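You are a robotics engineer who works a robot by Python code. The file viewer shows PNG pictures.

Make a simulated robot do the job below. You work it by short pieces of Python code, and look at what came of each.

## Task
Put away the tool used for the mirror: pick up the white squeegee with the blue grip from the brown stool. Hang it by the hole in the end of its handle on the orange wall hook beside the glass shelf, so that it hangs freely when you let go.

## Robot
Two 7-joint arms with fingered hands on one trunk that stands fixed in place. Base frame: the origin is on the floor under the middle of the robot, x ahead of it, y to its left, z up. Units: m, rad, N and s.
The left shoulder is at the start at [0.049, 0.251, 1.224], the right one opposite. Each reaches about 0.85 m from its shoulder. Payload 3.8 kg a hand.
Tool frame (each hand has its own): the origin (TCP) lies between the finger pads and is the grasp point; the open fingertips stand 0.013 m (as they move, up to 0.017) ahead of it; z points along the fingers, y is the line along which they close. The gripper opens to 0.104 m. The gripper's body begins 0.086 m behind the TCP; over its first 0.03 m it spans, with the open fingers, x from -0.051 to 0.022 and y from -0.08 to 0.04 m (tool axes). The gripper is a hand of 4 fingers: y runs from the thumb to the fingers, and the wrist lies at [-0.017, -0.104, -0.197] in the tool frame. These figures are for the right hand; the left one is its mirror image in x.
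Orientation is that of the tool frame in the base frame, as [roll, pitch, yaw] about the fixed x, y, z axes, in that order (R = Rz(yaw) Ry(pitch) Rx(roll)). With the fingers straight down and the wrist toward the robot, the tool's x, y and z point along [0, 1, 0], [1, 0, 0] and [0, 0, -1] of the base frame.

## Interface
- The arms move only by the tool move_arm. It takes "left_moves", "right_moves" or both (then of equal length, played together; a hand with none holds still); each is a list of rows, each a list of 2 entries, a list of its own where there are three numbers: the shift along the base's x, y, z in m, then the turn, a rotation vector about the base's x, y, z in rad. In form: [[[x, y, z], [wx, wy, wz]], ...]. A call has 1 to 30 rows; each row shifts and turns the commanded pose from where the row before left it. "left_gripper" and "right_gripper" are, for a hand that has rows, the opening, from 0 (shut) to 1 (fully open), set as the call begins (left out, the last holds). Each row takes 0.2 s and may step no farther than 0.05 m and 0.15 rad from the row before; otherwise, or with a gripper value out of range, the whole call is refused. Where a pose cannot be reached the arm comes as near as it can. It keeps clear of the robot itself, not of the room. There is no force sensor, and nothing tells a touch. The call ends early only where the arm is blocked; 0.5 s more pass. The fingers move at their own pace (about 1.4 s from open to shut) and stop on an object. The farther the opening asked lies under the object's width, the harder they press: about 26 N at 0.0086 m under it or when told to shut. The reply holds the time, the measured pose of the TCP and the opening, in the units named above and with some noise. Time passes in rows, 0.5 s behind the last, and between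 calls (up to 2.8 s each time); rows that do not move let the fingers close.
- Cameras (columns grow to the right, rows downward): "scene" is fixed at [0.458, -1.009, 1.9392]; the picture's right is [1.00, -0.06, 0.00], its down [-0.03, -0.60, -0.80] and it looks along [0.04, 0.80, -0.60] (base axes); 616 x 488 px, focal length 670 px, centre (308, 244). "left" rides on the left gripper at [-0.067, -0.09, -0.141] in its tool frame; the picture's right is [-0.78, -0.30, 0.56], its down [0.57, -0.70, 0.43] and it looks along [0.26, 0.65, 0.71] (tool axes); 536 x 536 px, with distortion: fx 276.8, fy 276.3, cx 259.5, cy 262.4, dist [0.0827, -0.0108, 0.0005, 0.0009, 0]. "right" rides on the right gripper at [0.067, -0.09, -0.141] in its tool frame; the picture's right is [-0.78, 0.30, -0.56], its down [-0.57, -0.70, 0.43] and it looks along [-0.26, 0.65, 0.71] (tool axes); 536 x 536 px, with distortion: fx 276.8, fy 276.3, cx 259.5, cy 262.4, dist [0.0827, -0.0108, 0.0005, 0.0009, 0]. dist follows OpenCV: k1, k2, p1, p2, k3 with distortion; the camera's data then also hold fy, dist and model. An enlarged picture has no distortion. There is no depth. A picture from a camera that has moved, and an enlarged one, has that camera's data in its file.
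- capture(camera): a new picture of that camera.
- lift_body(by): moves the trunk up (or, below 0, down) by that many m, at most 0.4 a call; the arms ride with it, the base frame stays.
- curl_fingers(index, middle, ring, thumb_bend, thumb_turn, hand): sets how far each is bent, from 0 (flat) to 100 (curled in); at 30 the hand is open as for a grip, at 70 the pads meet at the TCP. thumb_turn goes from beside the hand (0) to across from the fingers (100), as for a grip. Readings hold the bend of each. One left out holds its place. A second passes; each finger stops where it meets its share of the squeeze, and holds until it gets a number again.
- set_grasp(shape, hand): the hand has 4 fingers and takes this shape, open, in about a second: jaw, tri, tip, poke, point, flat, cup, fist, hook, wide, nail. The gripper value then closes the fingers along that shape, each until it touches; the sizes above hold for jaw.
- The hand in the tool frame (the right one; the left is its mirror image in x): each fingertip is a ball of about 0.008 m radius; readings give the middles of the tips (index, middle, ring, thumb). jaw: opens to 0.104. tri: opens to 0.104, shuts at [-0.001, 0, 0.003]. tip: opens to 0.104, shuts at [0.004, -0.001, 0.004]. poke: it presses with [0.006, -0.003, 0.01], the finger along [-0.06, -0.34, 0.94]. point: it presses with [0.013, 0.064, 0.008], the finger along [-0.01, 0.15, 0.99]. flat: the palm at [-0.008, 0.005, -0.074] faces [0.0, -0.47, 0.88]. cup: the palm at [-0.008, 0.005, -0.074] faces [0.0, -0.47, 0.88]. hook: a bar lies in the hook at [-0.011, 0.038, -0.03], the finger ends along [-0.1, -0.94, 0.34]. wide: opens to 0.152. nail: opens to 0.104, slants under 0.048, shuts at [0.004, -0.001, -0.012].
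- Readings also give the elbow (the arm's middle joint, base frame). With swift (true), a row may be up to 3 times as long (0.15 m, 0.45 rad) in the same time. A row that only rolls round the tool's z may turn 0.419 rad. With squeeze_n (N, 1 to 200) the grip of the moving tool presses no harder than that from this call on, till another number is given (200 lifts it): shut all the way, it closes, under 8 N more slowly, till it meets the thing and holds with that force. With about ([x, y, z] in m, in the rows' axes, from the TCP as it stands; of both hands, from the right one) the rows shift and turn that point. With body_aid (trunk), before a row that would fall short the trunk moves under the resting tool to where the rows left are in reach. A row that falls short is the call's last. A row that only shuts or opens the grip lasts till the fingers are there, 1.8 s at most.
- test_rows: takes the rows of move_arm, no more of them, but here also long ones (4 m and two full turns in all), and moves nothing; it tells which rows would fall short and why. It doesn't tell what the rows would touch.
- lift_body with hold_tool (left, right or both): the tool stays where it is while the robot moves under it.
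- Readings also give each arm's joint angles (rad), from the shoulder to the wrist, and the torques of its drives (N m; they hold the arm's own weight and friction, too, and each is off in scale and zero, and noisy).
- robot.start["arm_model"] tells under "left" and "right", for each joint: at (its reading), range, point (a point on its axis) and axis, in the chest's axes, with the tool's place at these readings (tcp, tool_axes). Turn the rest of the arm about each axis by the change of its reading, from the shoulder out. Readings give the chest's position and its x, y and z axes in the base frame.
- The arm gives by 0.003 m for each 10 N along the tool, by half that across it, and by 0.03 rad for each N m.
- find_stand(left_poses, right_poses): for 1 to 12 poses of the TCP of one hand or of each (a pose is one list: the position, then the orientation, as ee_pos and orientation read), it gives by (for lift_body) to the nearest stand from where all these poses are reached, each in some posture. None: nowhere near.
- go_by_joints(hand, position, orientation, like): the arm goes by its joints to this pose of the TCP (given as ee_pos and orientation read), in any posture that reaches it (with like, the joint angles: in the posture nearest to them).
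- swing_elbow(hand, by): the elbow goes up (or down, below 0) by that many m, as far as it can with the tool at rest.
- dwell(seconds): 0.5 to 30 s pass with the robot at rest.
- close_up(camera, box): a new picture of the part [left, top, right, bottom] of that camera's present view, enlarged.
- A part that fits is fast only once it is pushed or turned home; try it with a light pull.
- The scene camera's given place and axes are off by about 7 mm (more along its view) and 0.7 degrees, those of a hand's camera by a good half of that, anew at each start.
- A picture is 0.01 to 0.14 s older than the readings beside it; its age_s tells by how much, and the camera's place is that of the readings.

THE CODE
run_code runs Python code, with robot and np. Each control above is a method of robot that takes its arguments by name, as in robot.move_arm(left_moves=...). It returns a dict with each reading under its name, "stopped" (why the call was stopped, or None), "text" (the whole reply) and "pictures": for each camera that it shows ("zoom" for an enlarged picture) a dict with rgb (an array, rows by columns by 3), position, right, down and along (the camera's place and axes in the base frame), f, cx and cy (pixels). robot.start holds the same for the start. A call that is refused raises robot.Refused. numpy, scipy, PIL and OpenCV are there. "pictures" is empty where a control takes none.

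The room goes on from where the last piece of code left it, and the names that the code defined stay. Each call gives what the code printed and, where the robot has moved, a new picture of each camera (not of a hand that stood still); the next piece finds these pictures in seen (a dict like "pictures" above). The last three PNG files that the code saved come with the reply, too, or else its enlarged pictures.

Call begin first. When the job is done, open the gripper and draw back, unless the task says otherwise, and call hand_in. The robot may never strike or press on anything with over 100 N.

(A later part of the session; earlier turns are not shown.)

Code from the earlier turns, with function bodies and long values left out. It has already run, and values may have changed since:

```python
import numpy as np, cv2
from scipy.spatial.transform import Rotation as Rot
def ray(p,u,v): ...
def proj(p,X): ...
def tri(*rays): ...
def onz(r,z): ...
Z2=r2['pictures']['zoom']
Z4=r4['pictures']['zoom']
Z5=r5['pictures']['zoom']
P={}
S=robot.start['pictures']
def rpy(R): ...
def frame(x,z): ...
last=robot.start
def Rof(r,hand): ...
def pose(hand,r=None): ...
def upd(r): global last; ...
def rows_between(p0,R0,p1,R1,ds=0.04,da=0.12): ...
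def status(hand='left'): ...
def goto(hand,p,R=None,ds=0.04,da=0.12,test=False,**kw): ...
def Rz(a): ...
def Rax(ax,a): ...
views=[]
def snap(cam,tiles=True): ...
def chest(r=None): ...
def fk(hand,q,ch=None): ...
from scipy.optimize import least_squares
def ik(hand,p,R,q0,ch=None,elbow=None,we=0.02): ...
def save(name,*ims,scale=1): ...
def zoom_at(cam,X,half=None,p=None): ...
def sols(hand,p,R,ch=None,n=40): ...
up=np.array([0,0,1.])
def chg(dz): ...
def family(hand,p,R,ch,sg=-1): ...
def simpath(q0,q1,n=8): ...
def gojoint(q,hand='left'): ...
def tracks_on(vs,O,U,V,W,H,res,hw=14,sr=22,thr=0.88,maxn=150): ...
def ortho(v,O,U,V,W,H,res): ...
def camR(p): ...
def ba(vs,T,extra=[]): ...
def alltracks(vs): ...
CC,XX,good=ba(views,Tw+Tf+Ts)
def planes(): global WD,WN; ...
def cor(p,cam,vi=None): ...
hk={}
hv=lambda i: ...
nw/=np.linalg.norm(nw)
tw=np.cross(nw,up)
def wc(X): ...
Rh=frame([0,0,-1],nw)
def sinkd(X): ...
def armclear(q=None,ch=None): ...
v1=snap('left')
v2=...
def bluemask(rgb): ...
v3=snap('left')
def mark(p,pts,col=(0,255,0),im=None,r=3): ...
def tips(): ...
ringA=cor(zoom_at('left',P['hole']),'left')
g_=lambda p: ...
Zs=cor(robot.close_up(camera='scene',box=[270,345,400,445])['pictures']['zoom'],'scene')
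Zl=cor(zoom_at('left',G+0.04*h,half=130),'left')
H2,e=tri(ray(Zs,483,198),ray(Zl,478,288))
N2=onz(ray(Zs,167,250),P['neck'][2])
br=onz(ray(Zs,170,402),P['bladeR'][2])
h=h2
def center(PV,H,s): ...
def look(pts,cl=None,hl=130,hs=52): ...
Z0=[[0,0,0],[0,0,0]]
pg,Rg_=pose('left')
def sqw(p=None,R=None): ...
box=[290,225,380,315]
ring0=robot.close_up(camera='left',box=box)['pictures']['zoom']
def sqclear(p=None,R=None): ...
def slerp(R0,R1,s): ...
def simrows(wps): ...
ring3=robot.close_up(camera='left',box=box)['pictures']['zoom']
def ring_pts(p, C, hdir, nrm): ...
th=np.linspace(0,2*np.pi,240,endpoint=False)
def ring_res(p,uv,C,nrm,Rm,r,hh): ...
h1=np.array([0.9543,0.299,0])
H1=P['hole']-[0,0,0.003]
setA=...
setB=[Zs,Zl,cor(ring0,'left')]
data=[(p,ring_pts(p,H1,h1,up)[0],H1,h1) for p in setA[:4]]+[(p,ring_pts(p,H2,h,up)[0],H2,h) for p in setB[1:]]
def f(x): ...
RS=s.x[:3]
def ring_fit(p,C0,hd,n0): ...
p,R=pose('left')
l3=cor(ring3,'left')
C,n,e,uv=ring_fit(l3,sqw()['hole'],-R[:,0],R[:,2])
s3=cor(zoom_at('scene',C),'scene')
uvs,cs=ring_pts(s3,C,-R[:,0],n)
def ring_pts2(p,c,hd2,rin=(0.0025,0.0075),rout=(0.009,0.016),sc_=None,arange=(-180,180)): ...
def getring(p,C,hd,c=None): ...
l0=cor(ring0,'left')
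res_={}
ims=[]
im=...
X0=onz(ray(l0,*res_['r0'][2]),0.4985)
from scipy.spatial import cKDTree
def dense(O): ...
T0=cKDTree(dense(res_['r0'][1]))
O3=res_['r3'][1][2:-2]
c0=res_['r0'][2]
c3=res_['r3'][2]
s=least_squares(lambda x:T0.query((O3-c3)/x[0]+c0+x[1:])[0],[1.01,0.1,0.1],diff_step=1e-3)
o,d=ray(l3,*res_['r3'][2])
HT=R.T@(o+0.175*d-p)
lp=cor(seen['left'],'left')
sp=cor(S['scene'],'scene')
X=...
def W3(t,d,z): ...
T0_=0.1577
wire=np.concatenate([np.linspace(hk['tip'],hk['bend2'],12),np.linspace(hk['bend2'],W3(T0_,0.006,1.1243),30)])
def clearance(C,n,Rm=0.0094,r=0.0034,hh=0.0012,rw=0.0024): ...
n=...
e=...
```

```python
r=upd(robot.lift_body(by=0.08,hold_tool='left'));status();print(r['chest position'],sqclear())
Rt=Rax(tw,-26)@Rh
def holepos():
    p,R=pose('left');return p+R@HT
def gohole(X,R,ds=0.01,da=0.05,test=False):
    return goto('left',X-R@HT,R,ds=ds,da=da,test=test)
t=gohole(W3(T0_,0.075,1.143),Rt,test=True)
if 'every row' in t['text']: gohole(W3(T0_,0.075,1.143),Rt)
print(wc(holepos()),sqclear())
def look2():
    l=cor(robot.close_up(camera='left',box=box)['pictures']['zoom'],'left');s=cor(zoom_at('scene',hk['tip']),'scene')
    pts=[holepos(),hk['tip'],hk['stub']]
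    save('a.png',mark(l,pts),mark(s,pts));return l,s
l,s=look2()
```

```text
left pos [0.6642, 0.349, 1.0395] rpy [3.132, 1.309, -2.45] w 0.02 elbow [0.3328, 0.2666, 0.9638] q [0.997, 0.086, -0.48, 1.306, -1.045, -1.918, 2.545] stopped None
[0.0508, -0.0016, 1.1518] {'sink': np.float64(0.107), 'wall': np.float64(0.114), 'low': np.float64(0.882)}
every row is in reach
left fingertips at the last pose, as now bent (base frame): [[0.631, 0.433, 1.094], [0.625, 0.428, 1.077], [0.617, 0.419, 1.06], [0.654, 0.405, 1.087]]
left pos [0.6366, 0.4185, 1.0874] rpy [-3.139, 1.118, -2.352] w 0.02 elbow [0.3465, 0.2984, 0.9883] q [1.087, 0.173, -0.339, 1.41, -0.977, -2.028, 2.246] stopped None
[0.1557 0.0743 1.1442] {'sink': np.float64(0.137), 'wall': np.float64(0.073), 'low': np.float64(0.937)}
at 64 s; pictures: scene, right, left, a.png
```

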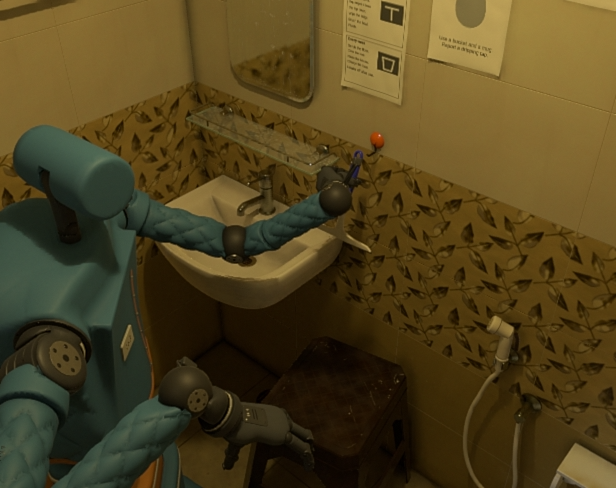

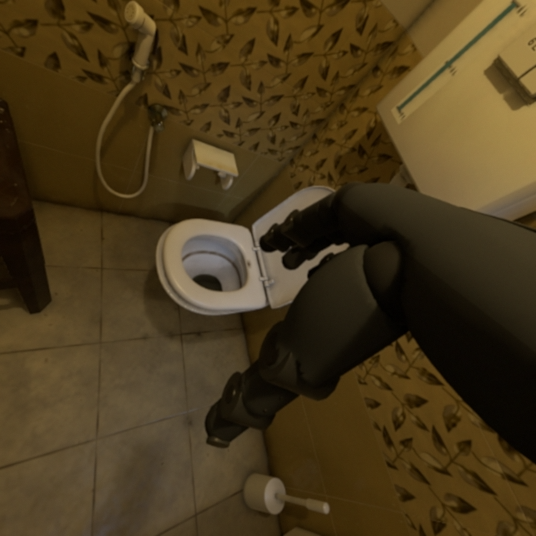

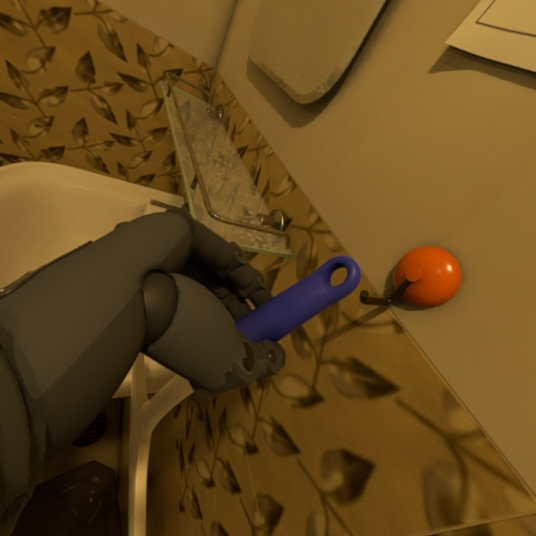

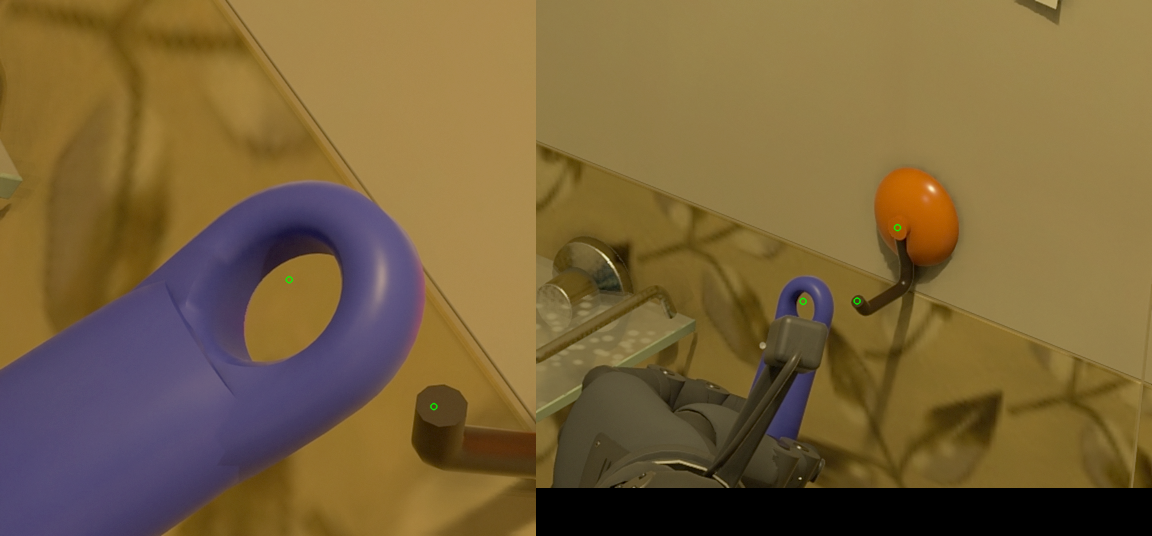

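```python
r=upd(robot.swing_elbow(hand='left',by=-0.015));status();print(r['left_fingertips'])
ps=[robot.capture(camera='left')['pictures']['left'] for i in range(8)]
print(np.array([p_['position'] for p_ in ps]));print(np.array([p_['along'] for p_ in ps]).std(0))
p,R=pose('left');print(R.T@(np.mean([p_['position'] for p_ in ps],0)-p))
print([ (np.round(Rof(v['read'],'left').T@(v['pic']['position']-v['read']['left_ee_pos']),4)) for v in views if v['cam']=='left'])
l,s=look2()
```

```text
left pos [0.6371, 0.4184, 1.0874] rpy [3.139, 1.12, -2.354] w 0.02 elbow [0.3387, 0.241, 0.9786] q [1.04, -0.021, -0.087, 1.403, -1.248, -1.834, 2.155] stopped None
[[-0.0087, 0.0149, 0.0034], [0.0109, 0.0165, 0.0025], [0.0308, 0.0161, 0.0], [-0.0009, -0.0212, 0.0031]]
[[0.6322 0.2861 1.2088]
 [0.6322 0.2861 1.2088]
 [0.6322 0.2861 1.2088]
 [0.6322 0.2861 1.2088]
 [0.6322 0.2861 1.2088]
 [0.6322 0.2861 1.2088]
 [0.6322 0.2861 1.2088]
 [0.6322 0.2861 1.2088]]
[0. 0. 0.]
[-0.0669 -0.0895 -0.1406]
[array([-0.0671, -0.0913, -0.1421]), array([-0.0674, -0.0897, -0.1429]), array([-0.0663, -0.0908, -0.1429]), array([-0.0666, -0.0891, -0.1432]), array([-0.0664, -0.0907, -0.1411]), array([-0.0663, -0.0906, -0.1411]), array([-0.0675, -0.091 , -0.1409]), array([-0.0677, -0.0912, -0.1412]), array([-0.067 , -0.0902, -0.1413]), array([-0.066 , -0.0903, -0.1413]), array([-0.0673, -0.0901, -0.1421]), array([-0.0671, -0.0896, -0.1415])]
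at 65 s; pictures: scene, a.png
```

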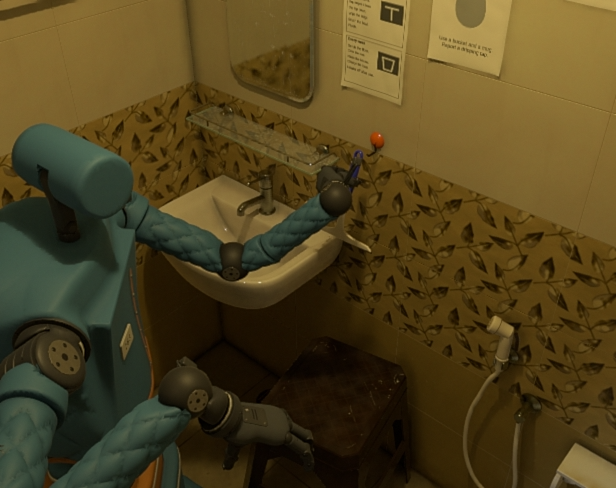

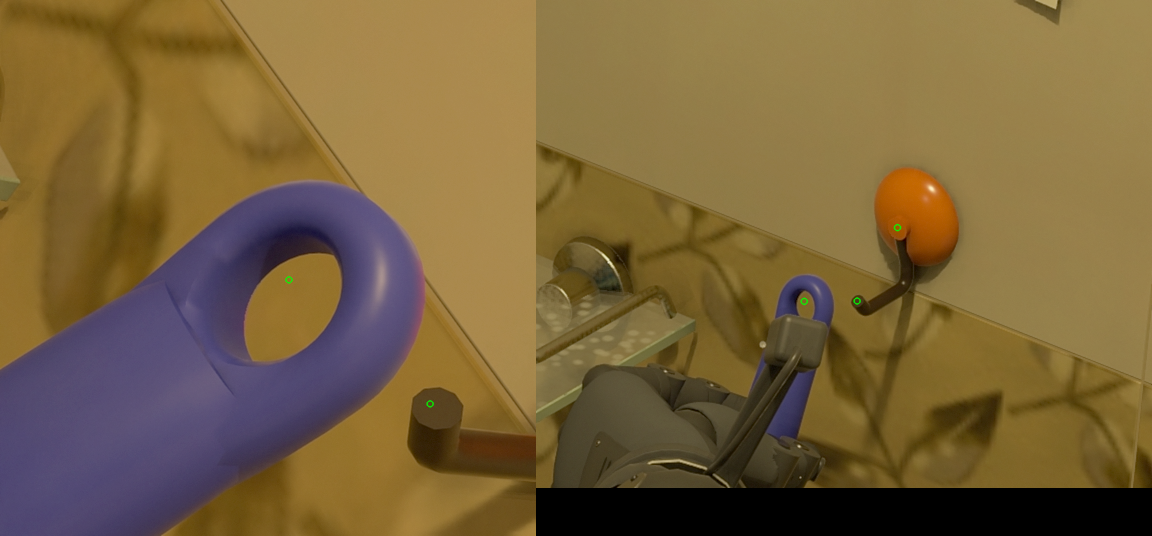

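```python
RNG=0.175
def hole_from(l,c):
    o,d=ray(l,*c);return o+RNG*d
I,O,c,el=getring(l,holepos(),-pose('left')[1][:,0],c=(293,308));print(el)
s_=least_squares(lambda x:T0.query((O[2:-2]-c)/x[0]+c0+x[1:])[0],[1.01,0.1,0.1],diff_step=1e-3);print('scale',s_.x)
Hn=hole_from(l,c)
def featcorr(l,X,uv):
    o,d=ray(l,*uv);return X-(o+d*np.linalg.norm(X-o))
corr=featcorr(l,hk['tip'],(437,408));print('corr',corr,'hole',wc(Hn+corr))
uvs,cs=ring_pts(s,Hn,-pose('left')[1][:,0],nw);print('scene seen',cs,'pred',proj(s,Hn+corr))
lc=dict(l,position=l['position']+corr);X,e=tri(ray(lc,*c),ray(s,*cs));print(wc(X),e,np.linalg.norm(X-lc['position']))
HC=c.copy()
def rel(dv,n=None,rot=np.zeros(3),about=None):
    n=n or max(1,int(np.ceil(np.linalg.norm(dv)/0.004)))
    kw={} if about is None else {'about':[float(x) for x in about]}
    r=upd(robot.move_arm(left_moves=[[[float(x) for x in dv/n],[float(x) for x in rot/n]]]*n,**kw));status();return r
rel(W3(T0_,0.052,1.135)-(Hn+corr))
def look3(pts=()):
    l=cor(robot.close_up(camera='left',box=box)['pictures']['zoom'],'left');s=cor(zoom_at('scene',hk['tip']),'scene')
    w=cor(robot.close_up(camera='left',box=[285,190,445,350])['pictures']['zoom'],'left')
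    Hn=hole_from(l,HC);print('hole by camera pose',wc(Hn))
    pts=[Hn,hk['tip'],hk['stub']]
    sm=mark(s,pts,r=1);u,v=proj(s,hk['tip'])[0].astype(int);sm=cv2.resize(sm[v-110:v+110,u-110:u+110],(536,536),interpolation=cv2.INTER_CUBIC)
    save('a.png',mark(l,pts),mark(w,pts),sm);return l,s,w
l,s,w=look3()
```

```text
((291.7195129394531, 306.1493225097656), (78.80989074707031, 125.59983825683594), 39.07900619506836)
scale [ 1.0209  1.3234 -0.7477]
corr [-0.0009  0.0002 -0.0002] hole [0.1575 0.0741 1.1424]
Traceback (most recent call last):
  File "code40", line 11, in <module>
    uvs,cs=ring_pts(s,Hn,-pose('left')[1][:,0],nw);print('scene seen',cs,'pred',proj(s,Hn+corr))
           ~~~~~~~~^^^^^^^^^^^^^^^^^^^^^^^^^^^^^^^
  File "code35", line 9, in ring_pts
    k=min(ks,key=lambda k:np.linalg.norm(cen[k]-c));c=cen[k]
ValueError: min() iterable argument is empty
at 65 s; pictures: none, as the robot has not moved
```

```python
RNG=0.1745;HC=c.copy();Hn=hole_from(l,c)
def rel(dv,n=None,rot=np.zeros(3),about=None):
    n=n or max(1,int(np.ceil(np.linalg.norm(dv)/0.004)))
    kw={} if about is None else {'about':[float(x) for x in about]}
    r=upd(robot.move_arm(left_moves=[[[float(x) for x in dv/n],[float(x) for x in rot/n]]]*n,**kw));status();return r
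def look3(pts=()):
    l=cor(robot.close_up(camera='left',box=box)['pictures']['zoom'],'left');s=cor(zoom_at('scene',hk['tip']),'scene')
    w=cor(robot.close_up(camera='left',box=[285,190,445,350])['pictures']['zoom'],'left')
    Hn=hole_from(l,HC);print('hole by camera pose',wc(Hn))
    pts=[Hn,hk['tip'],hk['stub']]
    sm=mark(s,pts,r=1);u,v=proj(s,hk['tip'])[0].astype(int);sm=cv2.resize(sm[v-110:v+110,u-110:u+110],(536,536),interpolation=cv2.INTER_CUBIC)
    save('a.png',mark(l,pts),mark(w,pts),sm);return l,s,w
rel(W3(T0_,0.052,1.135)-(Hn+corr))
l,s,w=look3()
```

```text
left pos [0.6536, 0.4337, 1.0805] rpy [-3.14, 1.12, -2.351] w 0.02 elbow [0.3473, 0.2458, 0.9901] q [1.066, -0.002, -0.063, 1.316, -1.222, -1.787, 2.21] stopped None
hole by camera pose [0.1588 0.0519 1.1361]
at 66 s; pictures: scene, left, a.png
```

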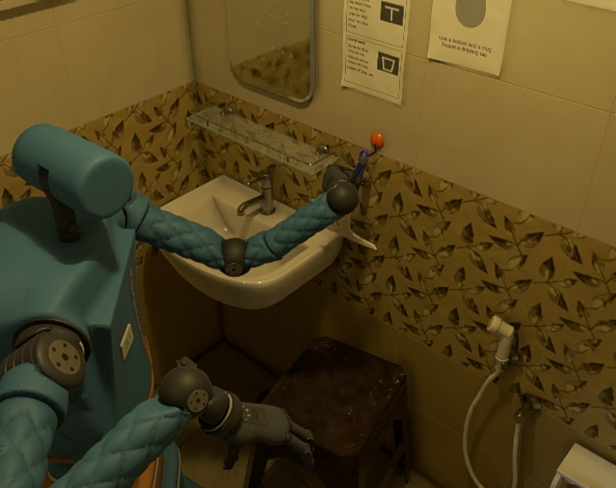

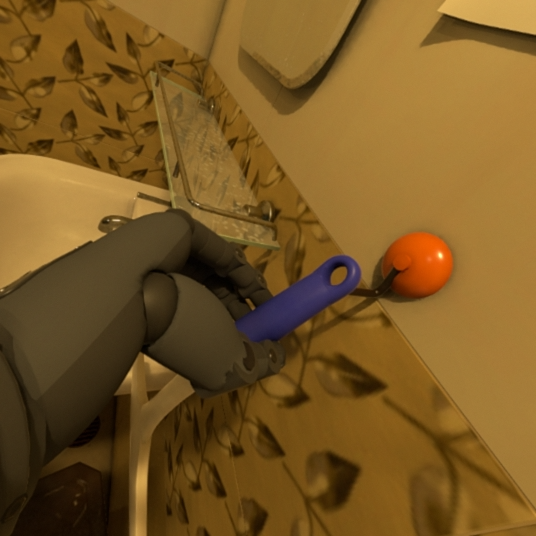

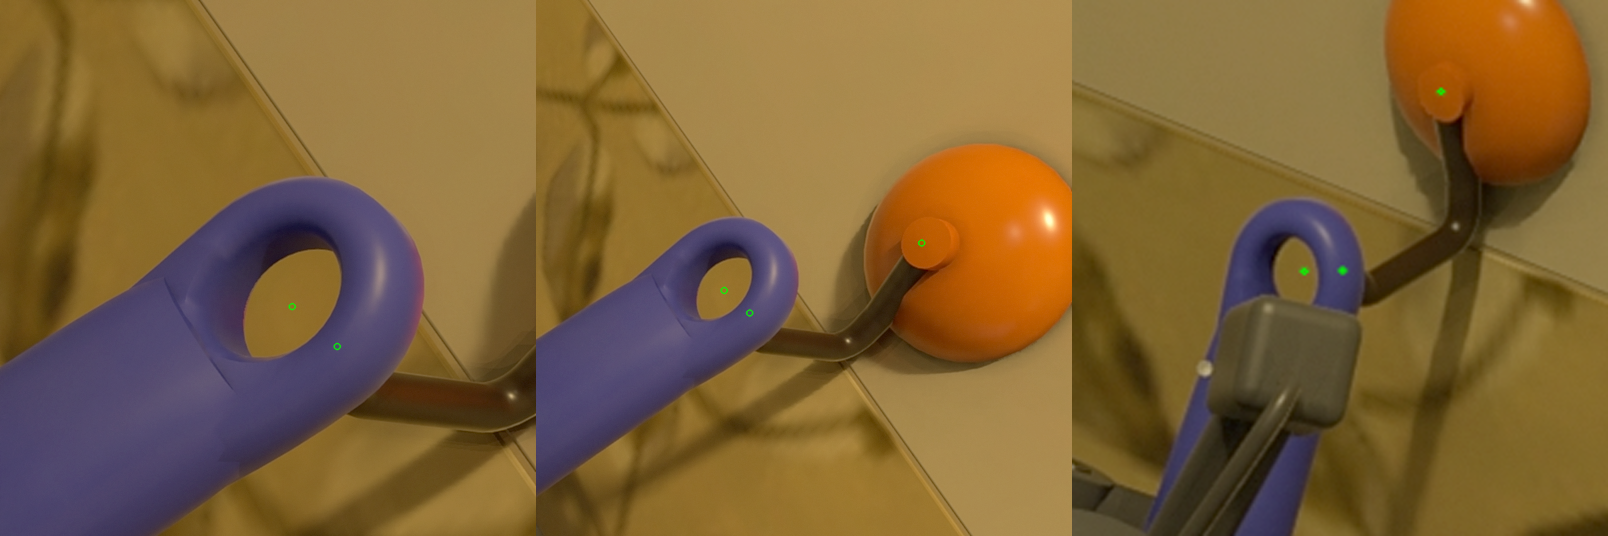

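```python
corr=featcorr(w,hk['stub'],(926-536,243));HC=getring(l,hole_from(l,HC),-pose('left')[1][:,0],c=HC)[2];print(HC)
Hn=hole_from(l,HC)+corr;print(corr,wc(Hn))
rel(W3(T0_,0.0425,1.1315)-Hn,n=4)
l,s,w=look3()
```

```text
[291.0667 302.2011]
[-0.0007  0.0001 -0.0005] [0.158  0.0524 1.1358]
left pos [0.6599, 0.442, 1.0753] rpy [-3.14, 1.12, -2.351] w 0.02 elbow [0.3463, 0.2517, 0.9909] q [1.077, 0.007, -0.052, 1.276, -1.211, -1.766, 2.232] stopped None
hole by camera pose [0.1584 0.0433 1.1325]
at 68 s; pictures: scene, left, a.png
```

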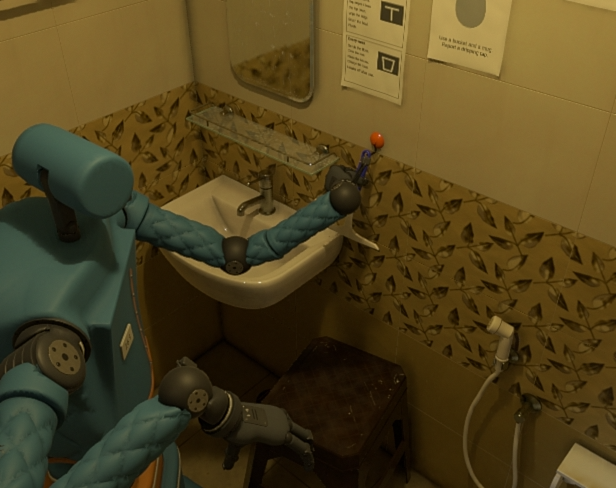

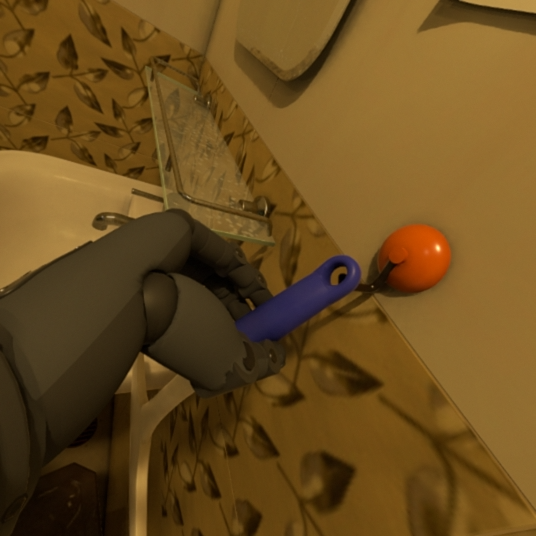

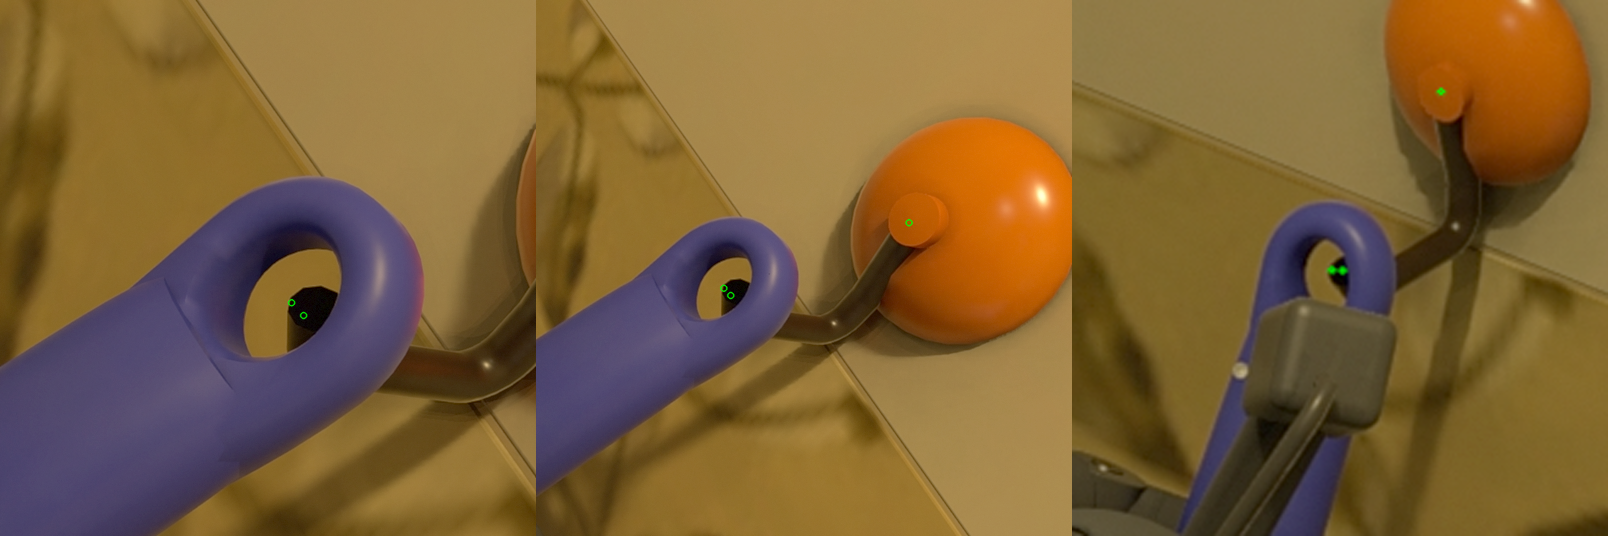

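```python
corr=featcorr(l,hk['tip'],(315,310));Hn=hole_from(l,HC)+corr;print(corr,wc(Hn))
rel(W3(T0_,0.0365,1.1272)-Hn,n=4)
l,s,w=look3()
```

```text
[-0.0006 -0.0004 -0.0011] [0.1582 0.0441 1.1315]
left pos [0.665, 0.4459, 1.0719] rpy [-3.14, 1.12, -2.351] w 0.02 elbow [0.3507, 0.2556, 0.9931] q [1.084, 0.012, -0.045, 1.244, -1.203, -1.749, 2.251] stopped None
hole by camera pose [0.1581 0.0354 1.129 ]
at 69 s; pictures: scene, left, a.png
```

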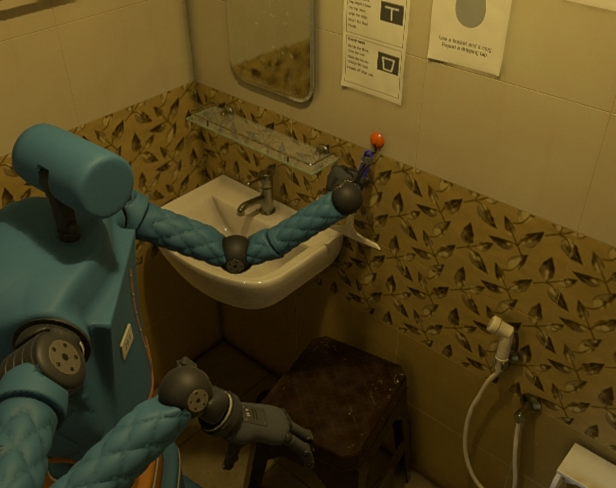

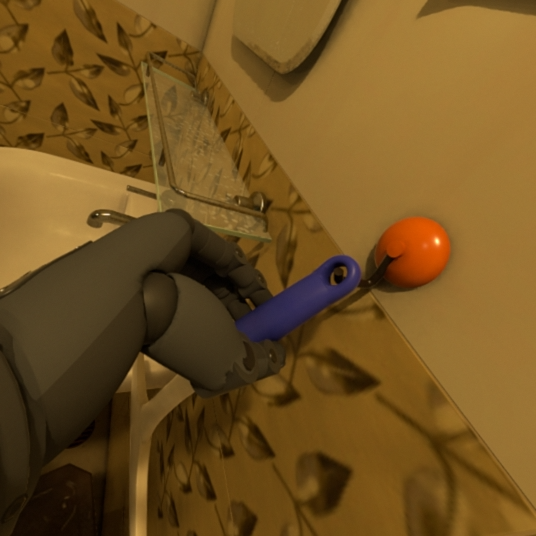

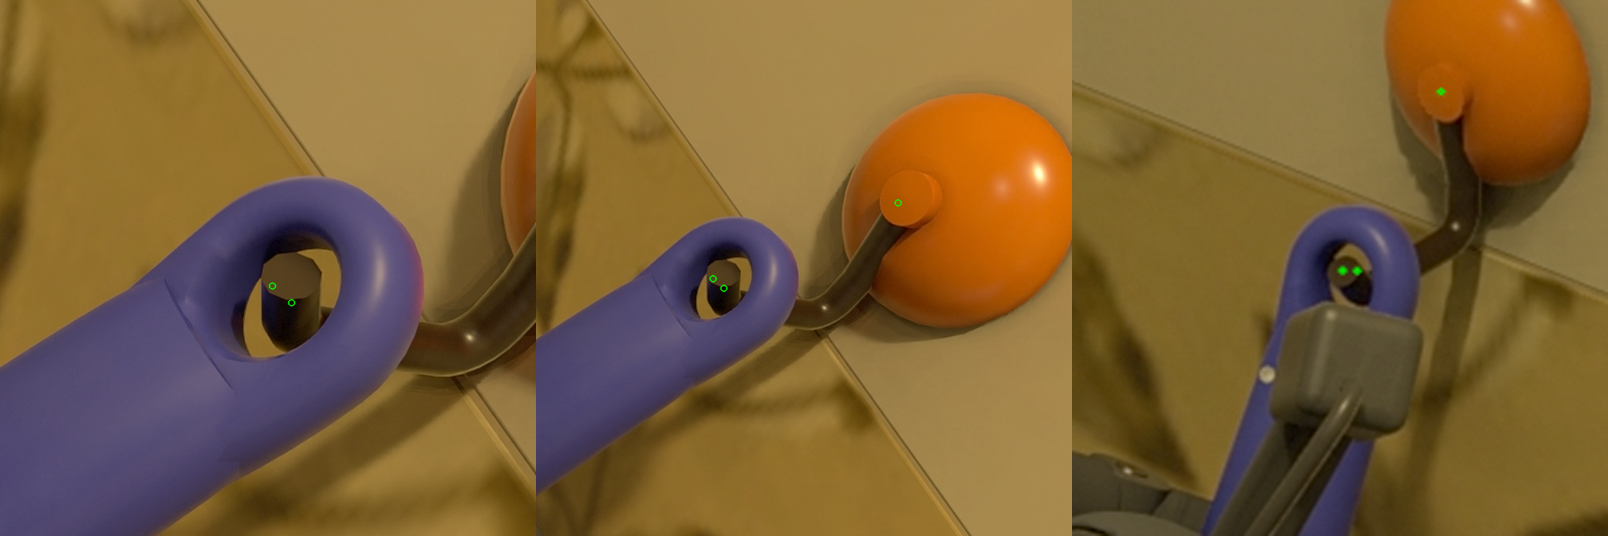

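```python
corr=featcorr(l,hk['tip'],(291,275));Hn=hole_from(l,HC)+corr;print(corr,wc(Hn))
d1=W3(T0_,0.032,1.1243)-Hn;d2=W3(T0_,0.026,1.1238)-W3(T0_,0.032,1.1243)
rows=[[list(map(float,d1/3)),[0,0,0]]]*3+[[list(map(float,d2/3)),[0,0,0]]]*3
r=upd(robot.move_arm(left_moves=rows));status()
l,s,w=look3()
```

```text
[-0.0008 -0.0007 -0.0018] [0.158  0.0366 1.1272]
left pos [0.6713, 0.454, 1.0666] rpy [-3.14, 1.12, -2.351] w 0.02 elbow [0.3513, 0.258, 0.9952] q [1.098, 0.021, -0.035, 1.201, -1.194, -1.726, 2.276] stopped None
hole by camera pose [0.1574 0.0257 1.1233]
at 70 s; pictures: scene, left, a.png
```

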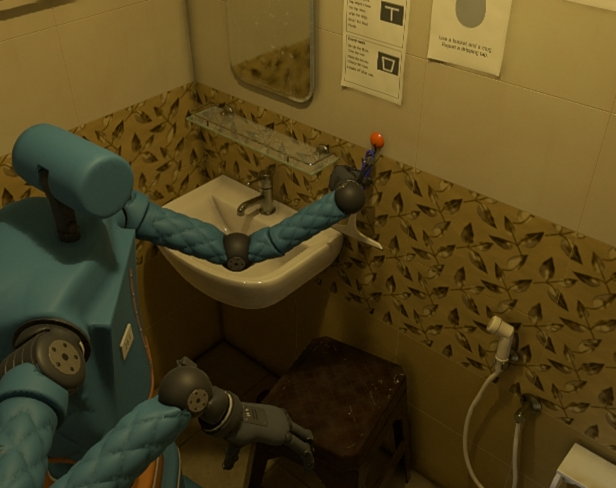

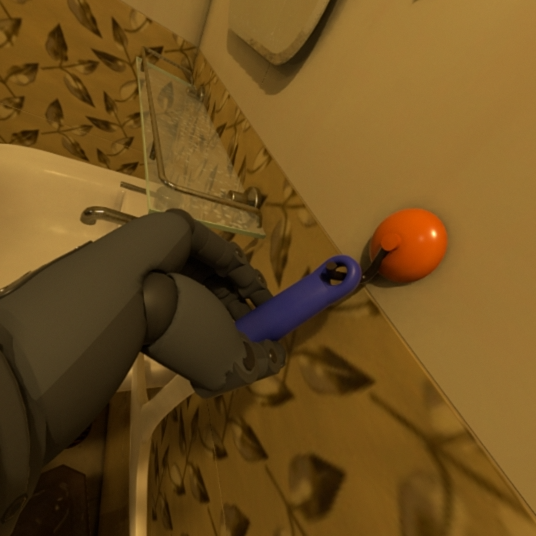

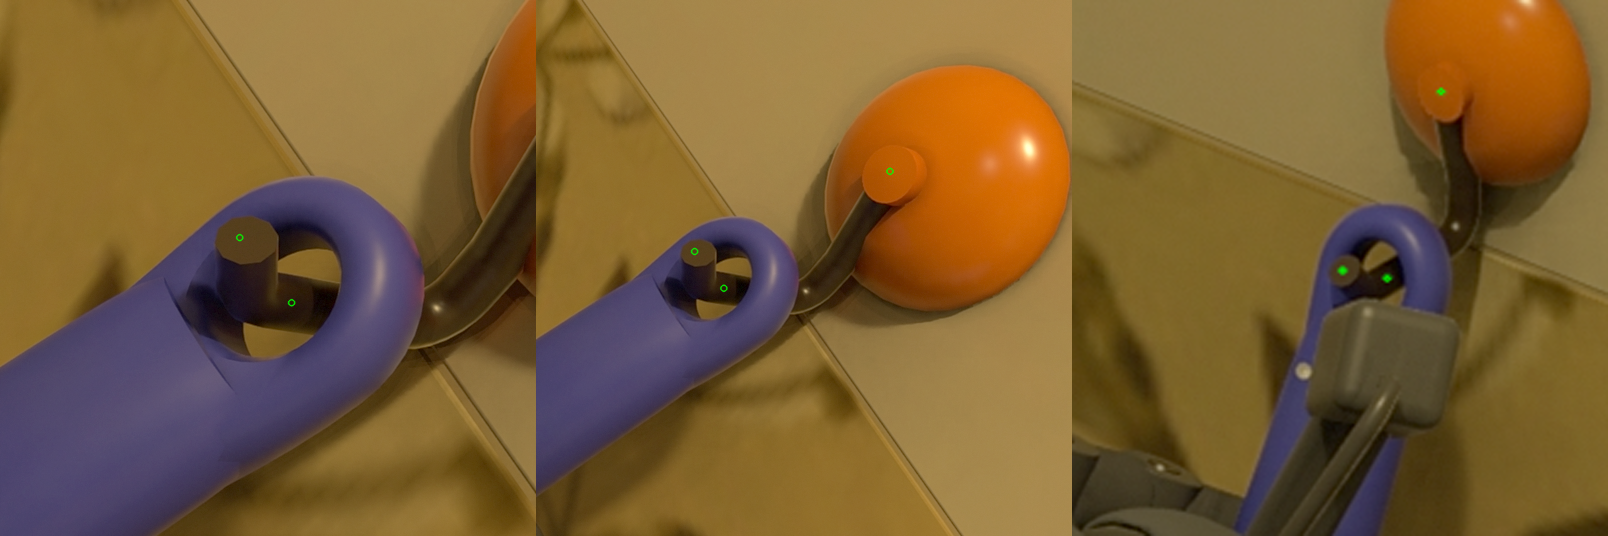

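```python
corr=featcorr(l,hk['tip'],(247,240));Hn=hole_from(l,HC)+corr;print(corr,wc(Hn))
HT=np.array([-0.0630,-0.0012,0.0003])
p,R=pose('left');print(R.T@(hole_from(l,HC)-l['position'])+np.array([-0.0669,-0.0903,-0.1416])+R.T@(camR(l)@CC[0,:3]))
rot=np.radians(11)*tw;print('new z',Rot.from_rotvec(rot).as_matrix()@R[:,2])
rel(W3(T0_,0.0245,1.1238)-Hn,n=8,rot=rot,about=R@HT)
l,s,w=look3()
sb=cor(zoom_at('scene',sqw()['br'],half=60),'scene');lb=cor(robot.close_up(camera='left',box=[40,336,240,536])['pictures']['zoom'],'left')
save('b.png',mark(sb,list(sqw().values())),mark(lb,list(sqw().values())))
```

```text
[-0.0007 -0.     -0.0002] [0.1569 0.0262 1.1231]
[-0.0622 -0.0027 -0.001 ]
new z [ 0.6813  0.6858 -0.2559]
left pos [0.6819, 0.4622, 1.0646] rpy [-3.134, 1.306, -2.345] w 0.02 elbow [0.3394, 0.2658, 0.983] q [1.051, 0.052, -0.082, 1.159, -1.246, -1.623, 2.475] stopped None
hole by camera pose [0.1595 0.0231 1.1254]
at 72 s; pictures: scene, left, a.png, b.png
```

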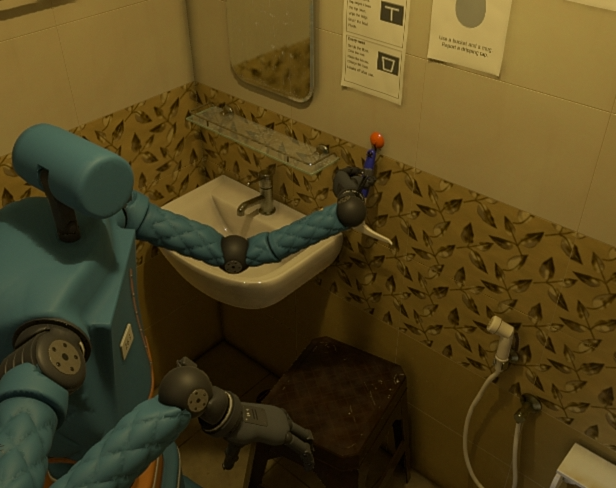

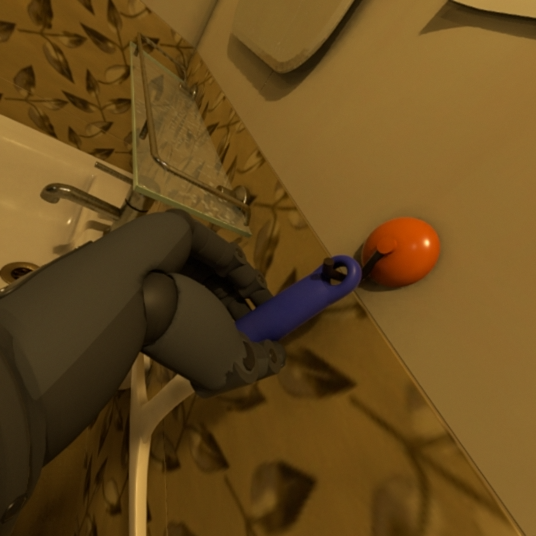

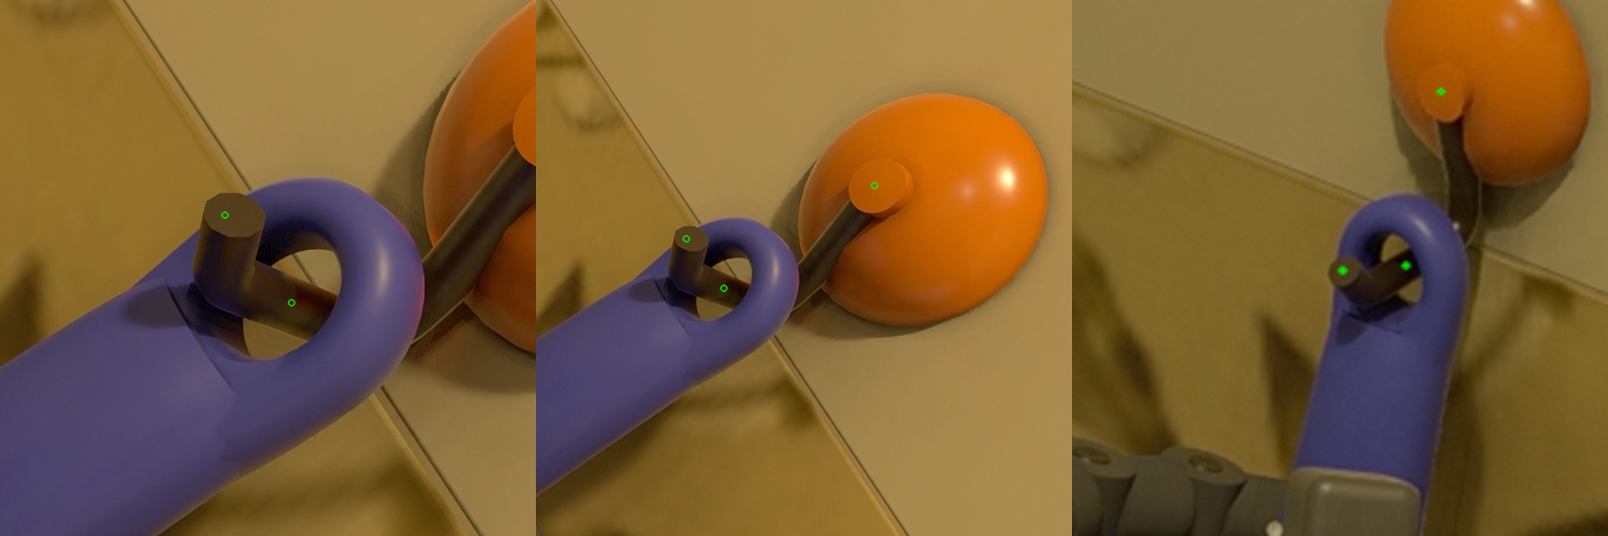

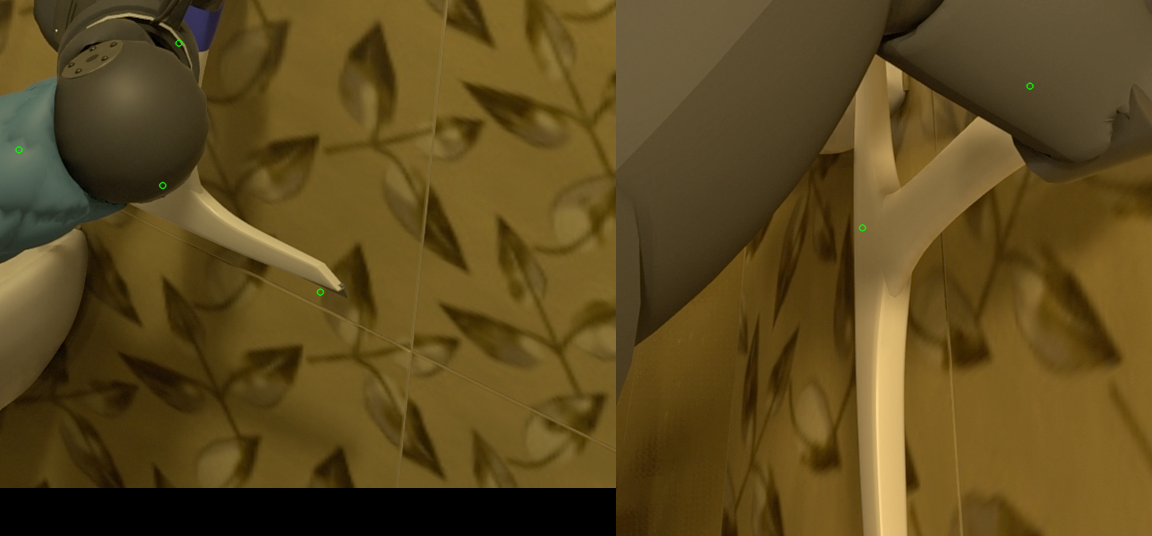

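```python
corr=featcorr(l,hk['tip'],(234,215));Hn=hole_from(l,HC)+corr;print(wc(Hn))
def on_sphere(r_,C,Rr):
    o,d=r_;b=(C-o)@d;disc=b*b-((C-o)@(C-o)-Rr*Rr);return [o+d*(b+sg*np.sqrt(max(disc,0))) for sg in (-1,1)]
Lb=np.linalg.norm(br-H2);print(Lb,[wc(x) for x in on_sphere(ray(sb,337,288),Hn,Lb)],wc(sqw()['br']))
Ln=np.linalg.norm(N2-H2);print(Ln,[wc(x) for x in on_sphere(ray(lb,893-616,240),Hn,Ln)],wc(sqw()['neck']))
save('a.png',np.zeros((8,8,3)))
```

```text
[0.159  0.0236 1.1248]
0.23939547560112162 [array([0.3148, 0.1351, 0.9811]), array([0.2627, 0.055 , 0.9113])] [0.2552 0.059  0.9076]
0.1952951932816902 [array([0.2576, 0.1742, 1.2006]), array([0.1617, 0.0563, 0.9323])] [0.1576 0.0655 0.9324]
at 72 s; pictures: a.png
```

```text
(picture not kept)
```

```python
p,R=pose('left');HT=np.array([-0.0622,-0.002,-0.0005])
rel(W3(T0_,0.025,1.1232)-Hn,n=7,rot=np.radians(7.5)*tw,about=R@HT)
rel(np.array([0,0,-0.002]),n=2)
l,s,w=look3();print(last['left_fingertips'],[wc(x) for x in tips()])
```

```text
left pos [0.6858, 0.4676, 1.0623] rpy [-3.105, 1.443, -2.316] w 0.02 elbow [0.336, 0.2742, 0.9732] q [1.018, 0.08, -0.119, 1.121, -1.297, -1.567, 2.635] stopped None
left pos [0.6856, 0.4689, 1.0606] rpy [-3.105, 1.443, -2.316] w 0.0195 elbow [0.334, 0.2702, 0.9731] q [1.012, 0.082, -0.119, 1.126, -1.297, -1.566, 2.637] stopped None
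hole by camera pose [0.1565 0.0247 1.1227]
[[-0.0087, 0.0149, 0.0034], [0.0109, 0.0164, 0.0039], [0.0308, 0.0161, 0.0], [-0.0009, -0.0212, 0.0031]] [array([0.1394, 0.027 , 1.0687]), array([0.138 , 0.029 , 1.0492]), array([0.1384, 0.0355, 1.03  ]), array([0.1755, 0.0282, 1.0612])]
at 74 s; pictures: scene, left, a.png
```

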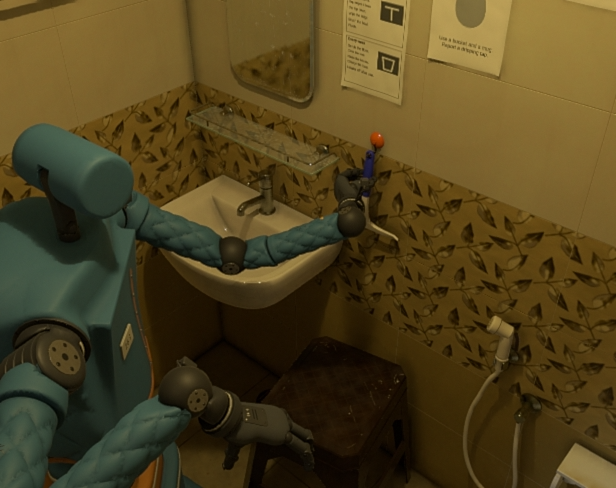

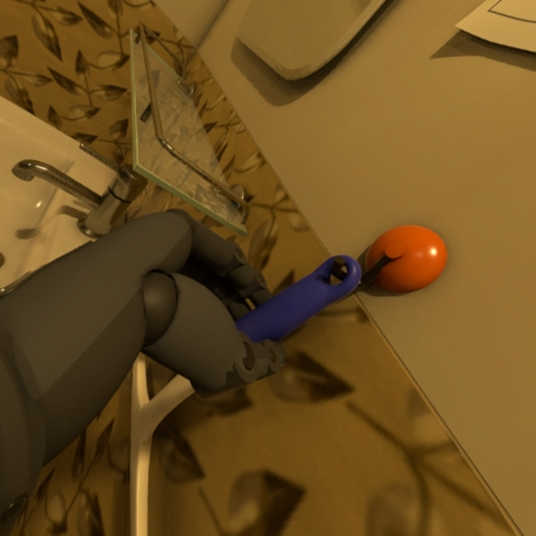

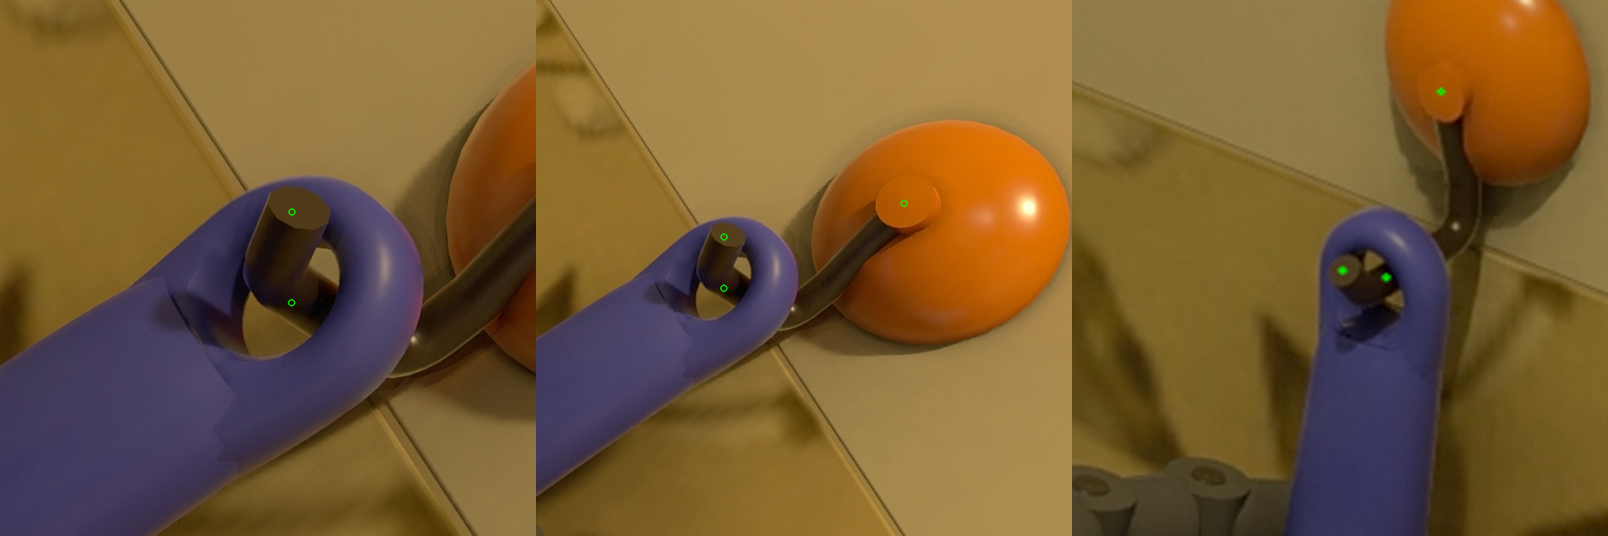

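```python
corr=featcorr(l,hk['tip'],(300,208));Hn=hole_from(l,HC)+corr;print(wc(Hn))
rel(W3(T0_,0.0245,1.1208)-Hn,n=2)
for gv in (0.24,0.32,0.45,0.6):
    r=upd(robot.move_arm(left_moves=[Z0]*3,left_gripper=gv));print(r['left_gripper_width'],r['left_fingertips'])
l,s,w=look3()
```

```text
[0.1564 0.0249 1.1219]
left pos [0.6865, 0.4676, 1.059] rpy [-3.105, 1.445, -2.315] w 0.0195 elbow [0.3359, 0.2745, 0.9753] q [1.016, 0.08, -0.119, 1.117, -1.297, -1.566, 2.642] stopped None
0.0249 [[-0.0075, 0.0179, 0.0034], [0.0111, 0.0195, 0.0047], [0.0312, 0.0186, 0.0001], [-0.0004, -0.0231, 0.0029]]
0.0332 [[-0.009, 0.0237, 0.004], [0.0109, 0.0241, 0.0043], [0.0318, 0.0247, -0.0007], [-0.0001, -0.0241, 0.0026]]
0.0457 [[-0.0099, 0.0308, 0.0039], [0.0112, 0.0312, 0.0049], [0.0316, 0.031, -0.0002], [-0.0012, -0.0328, 0.0028]]
0.0611 [[-0.0096, 0.0376, 0.0038], [0.0117, 0.0393, 0.0046], [0.0332, 0.0391, -0.0004], [-0.0001, -0.0396, 0.0033]]
hole by camera pose [0.1581 0.0249 1.1213]
at 80 s; pictures: scene, left, a.png
```

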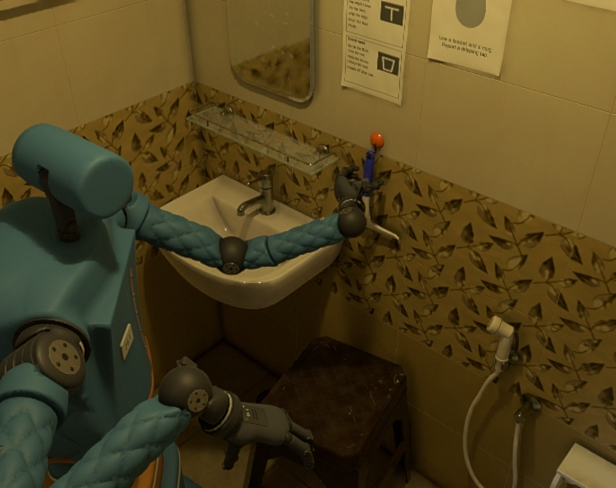

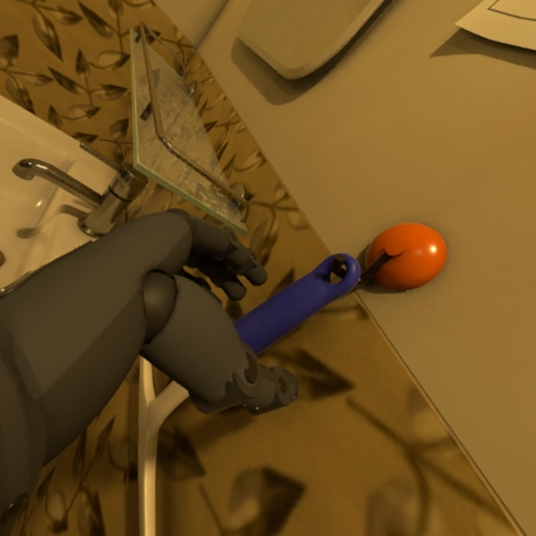

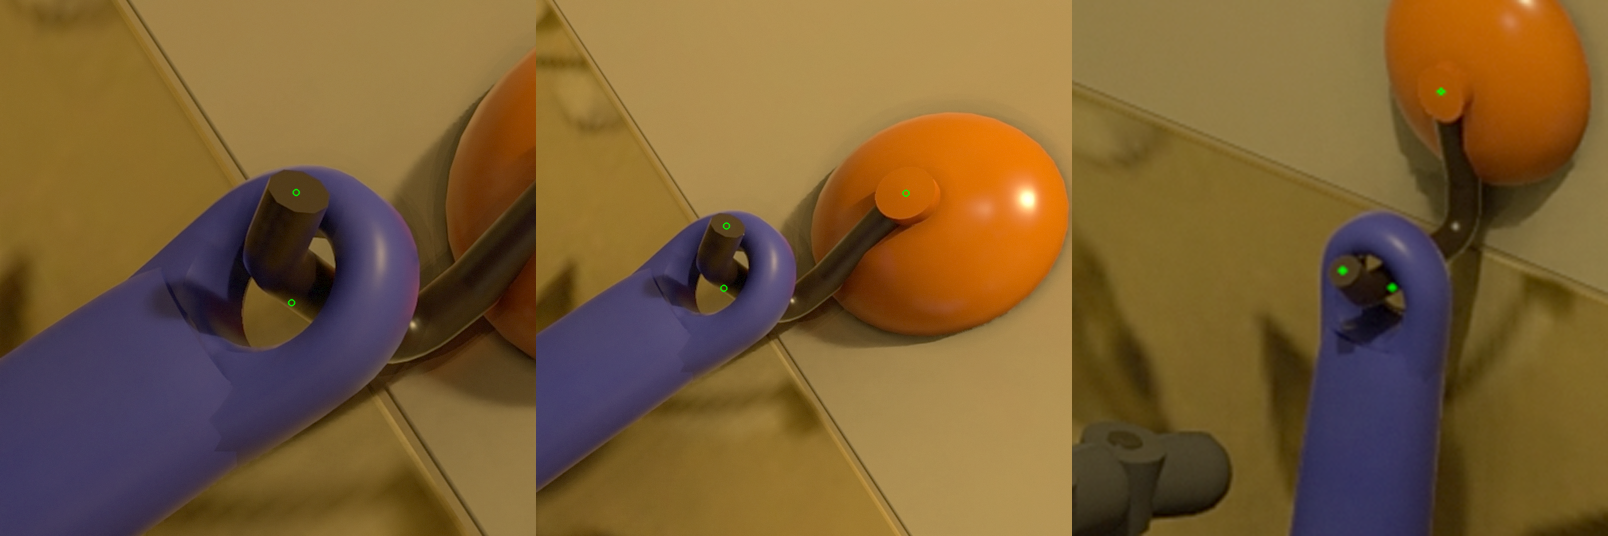

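```python
rows=[[list(map(float,-0.01*nw)),[0,0,0]]]*6+[[list(map(float,-0.02*nw+0.012*tw)),[0,0,0]]]*6
t=robot.test_rows(left_moves=rows);print(t['text'])
if 'every row' in t['text']:
    r=upd(robot.move_arm(left_moves=rows));status();print(armclear())
    r=upd(robot.move_arm(left_moves=[Z0]*4,left_gripper=1.0))
Cq=W3(T0_,0.025,1.01)
f1=cor(zoom_at('scene',Cq,half=80),'scene')
r=upd(robot.dwell(seconds=6));status()
f2=cor(zoom_at('scene',Cq,half=80),'scene')
fl=cor(zoom_at('left',Cq,half=150),'left');fh=cor(zoom_at('left',hk['tip']),'left')
save('a.png',g_(f1),g_(f2));save('b.png',g_(fl),g_(fh))
```

```text
every row is in reach
left fingertips at the last pose, as now bent (base frame): [[0.587, 0.321, 1.067], [0.584, 0.319, 1.047], [0.579, 0.314, 1.025], [0.64, 0.264, 1.058]]
left pos [0.6091, 0.2892, 1.0578] rpy [-3.119, 1.443, -2.331] w 0.0611 elbow [0.3095, 0.2184, 0.9413] q [0.902, -0.058, -0.494, 1.4, -1.365, -2.012, 2.531] stopped None
0.207
left pos [0.6092, 0.2891, 1.0579] rpy [-3.119, 1.443, -2.331] w 0.1031 elbow [0.3095, 0.2184, 0.9413] q [0.901, -0.058, -0.494, 1.4, -1.365, -2.011, 2.531] stopped None
at 90 s; pictures: scene, left, a.png, b.png
```

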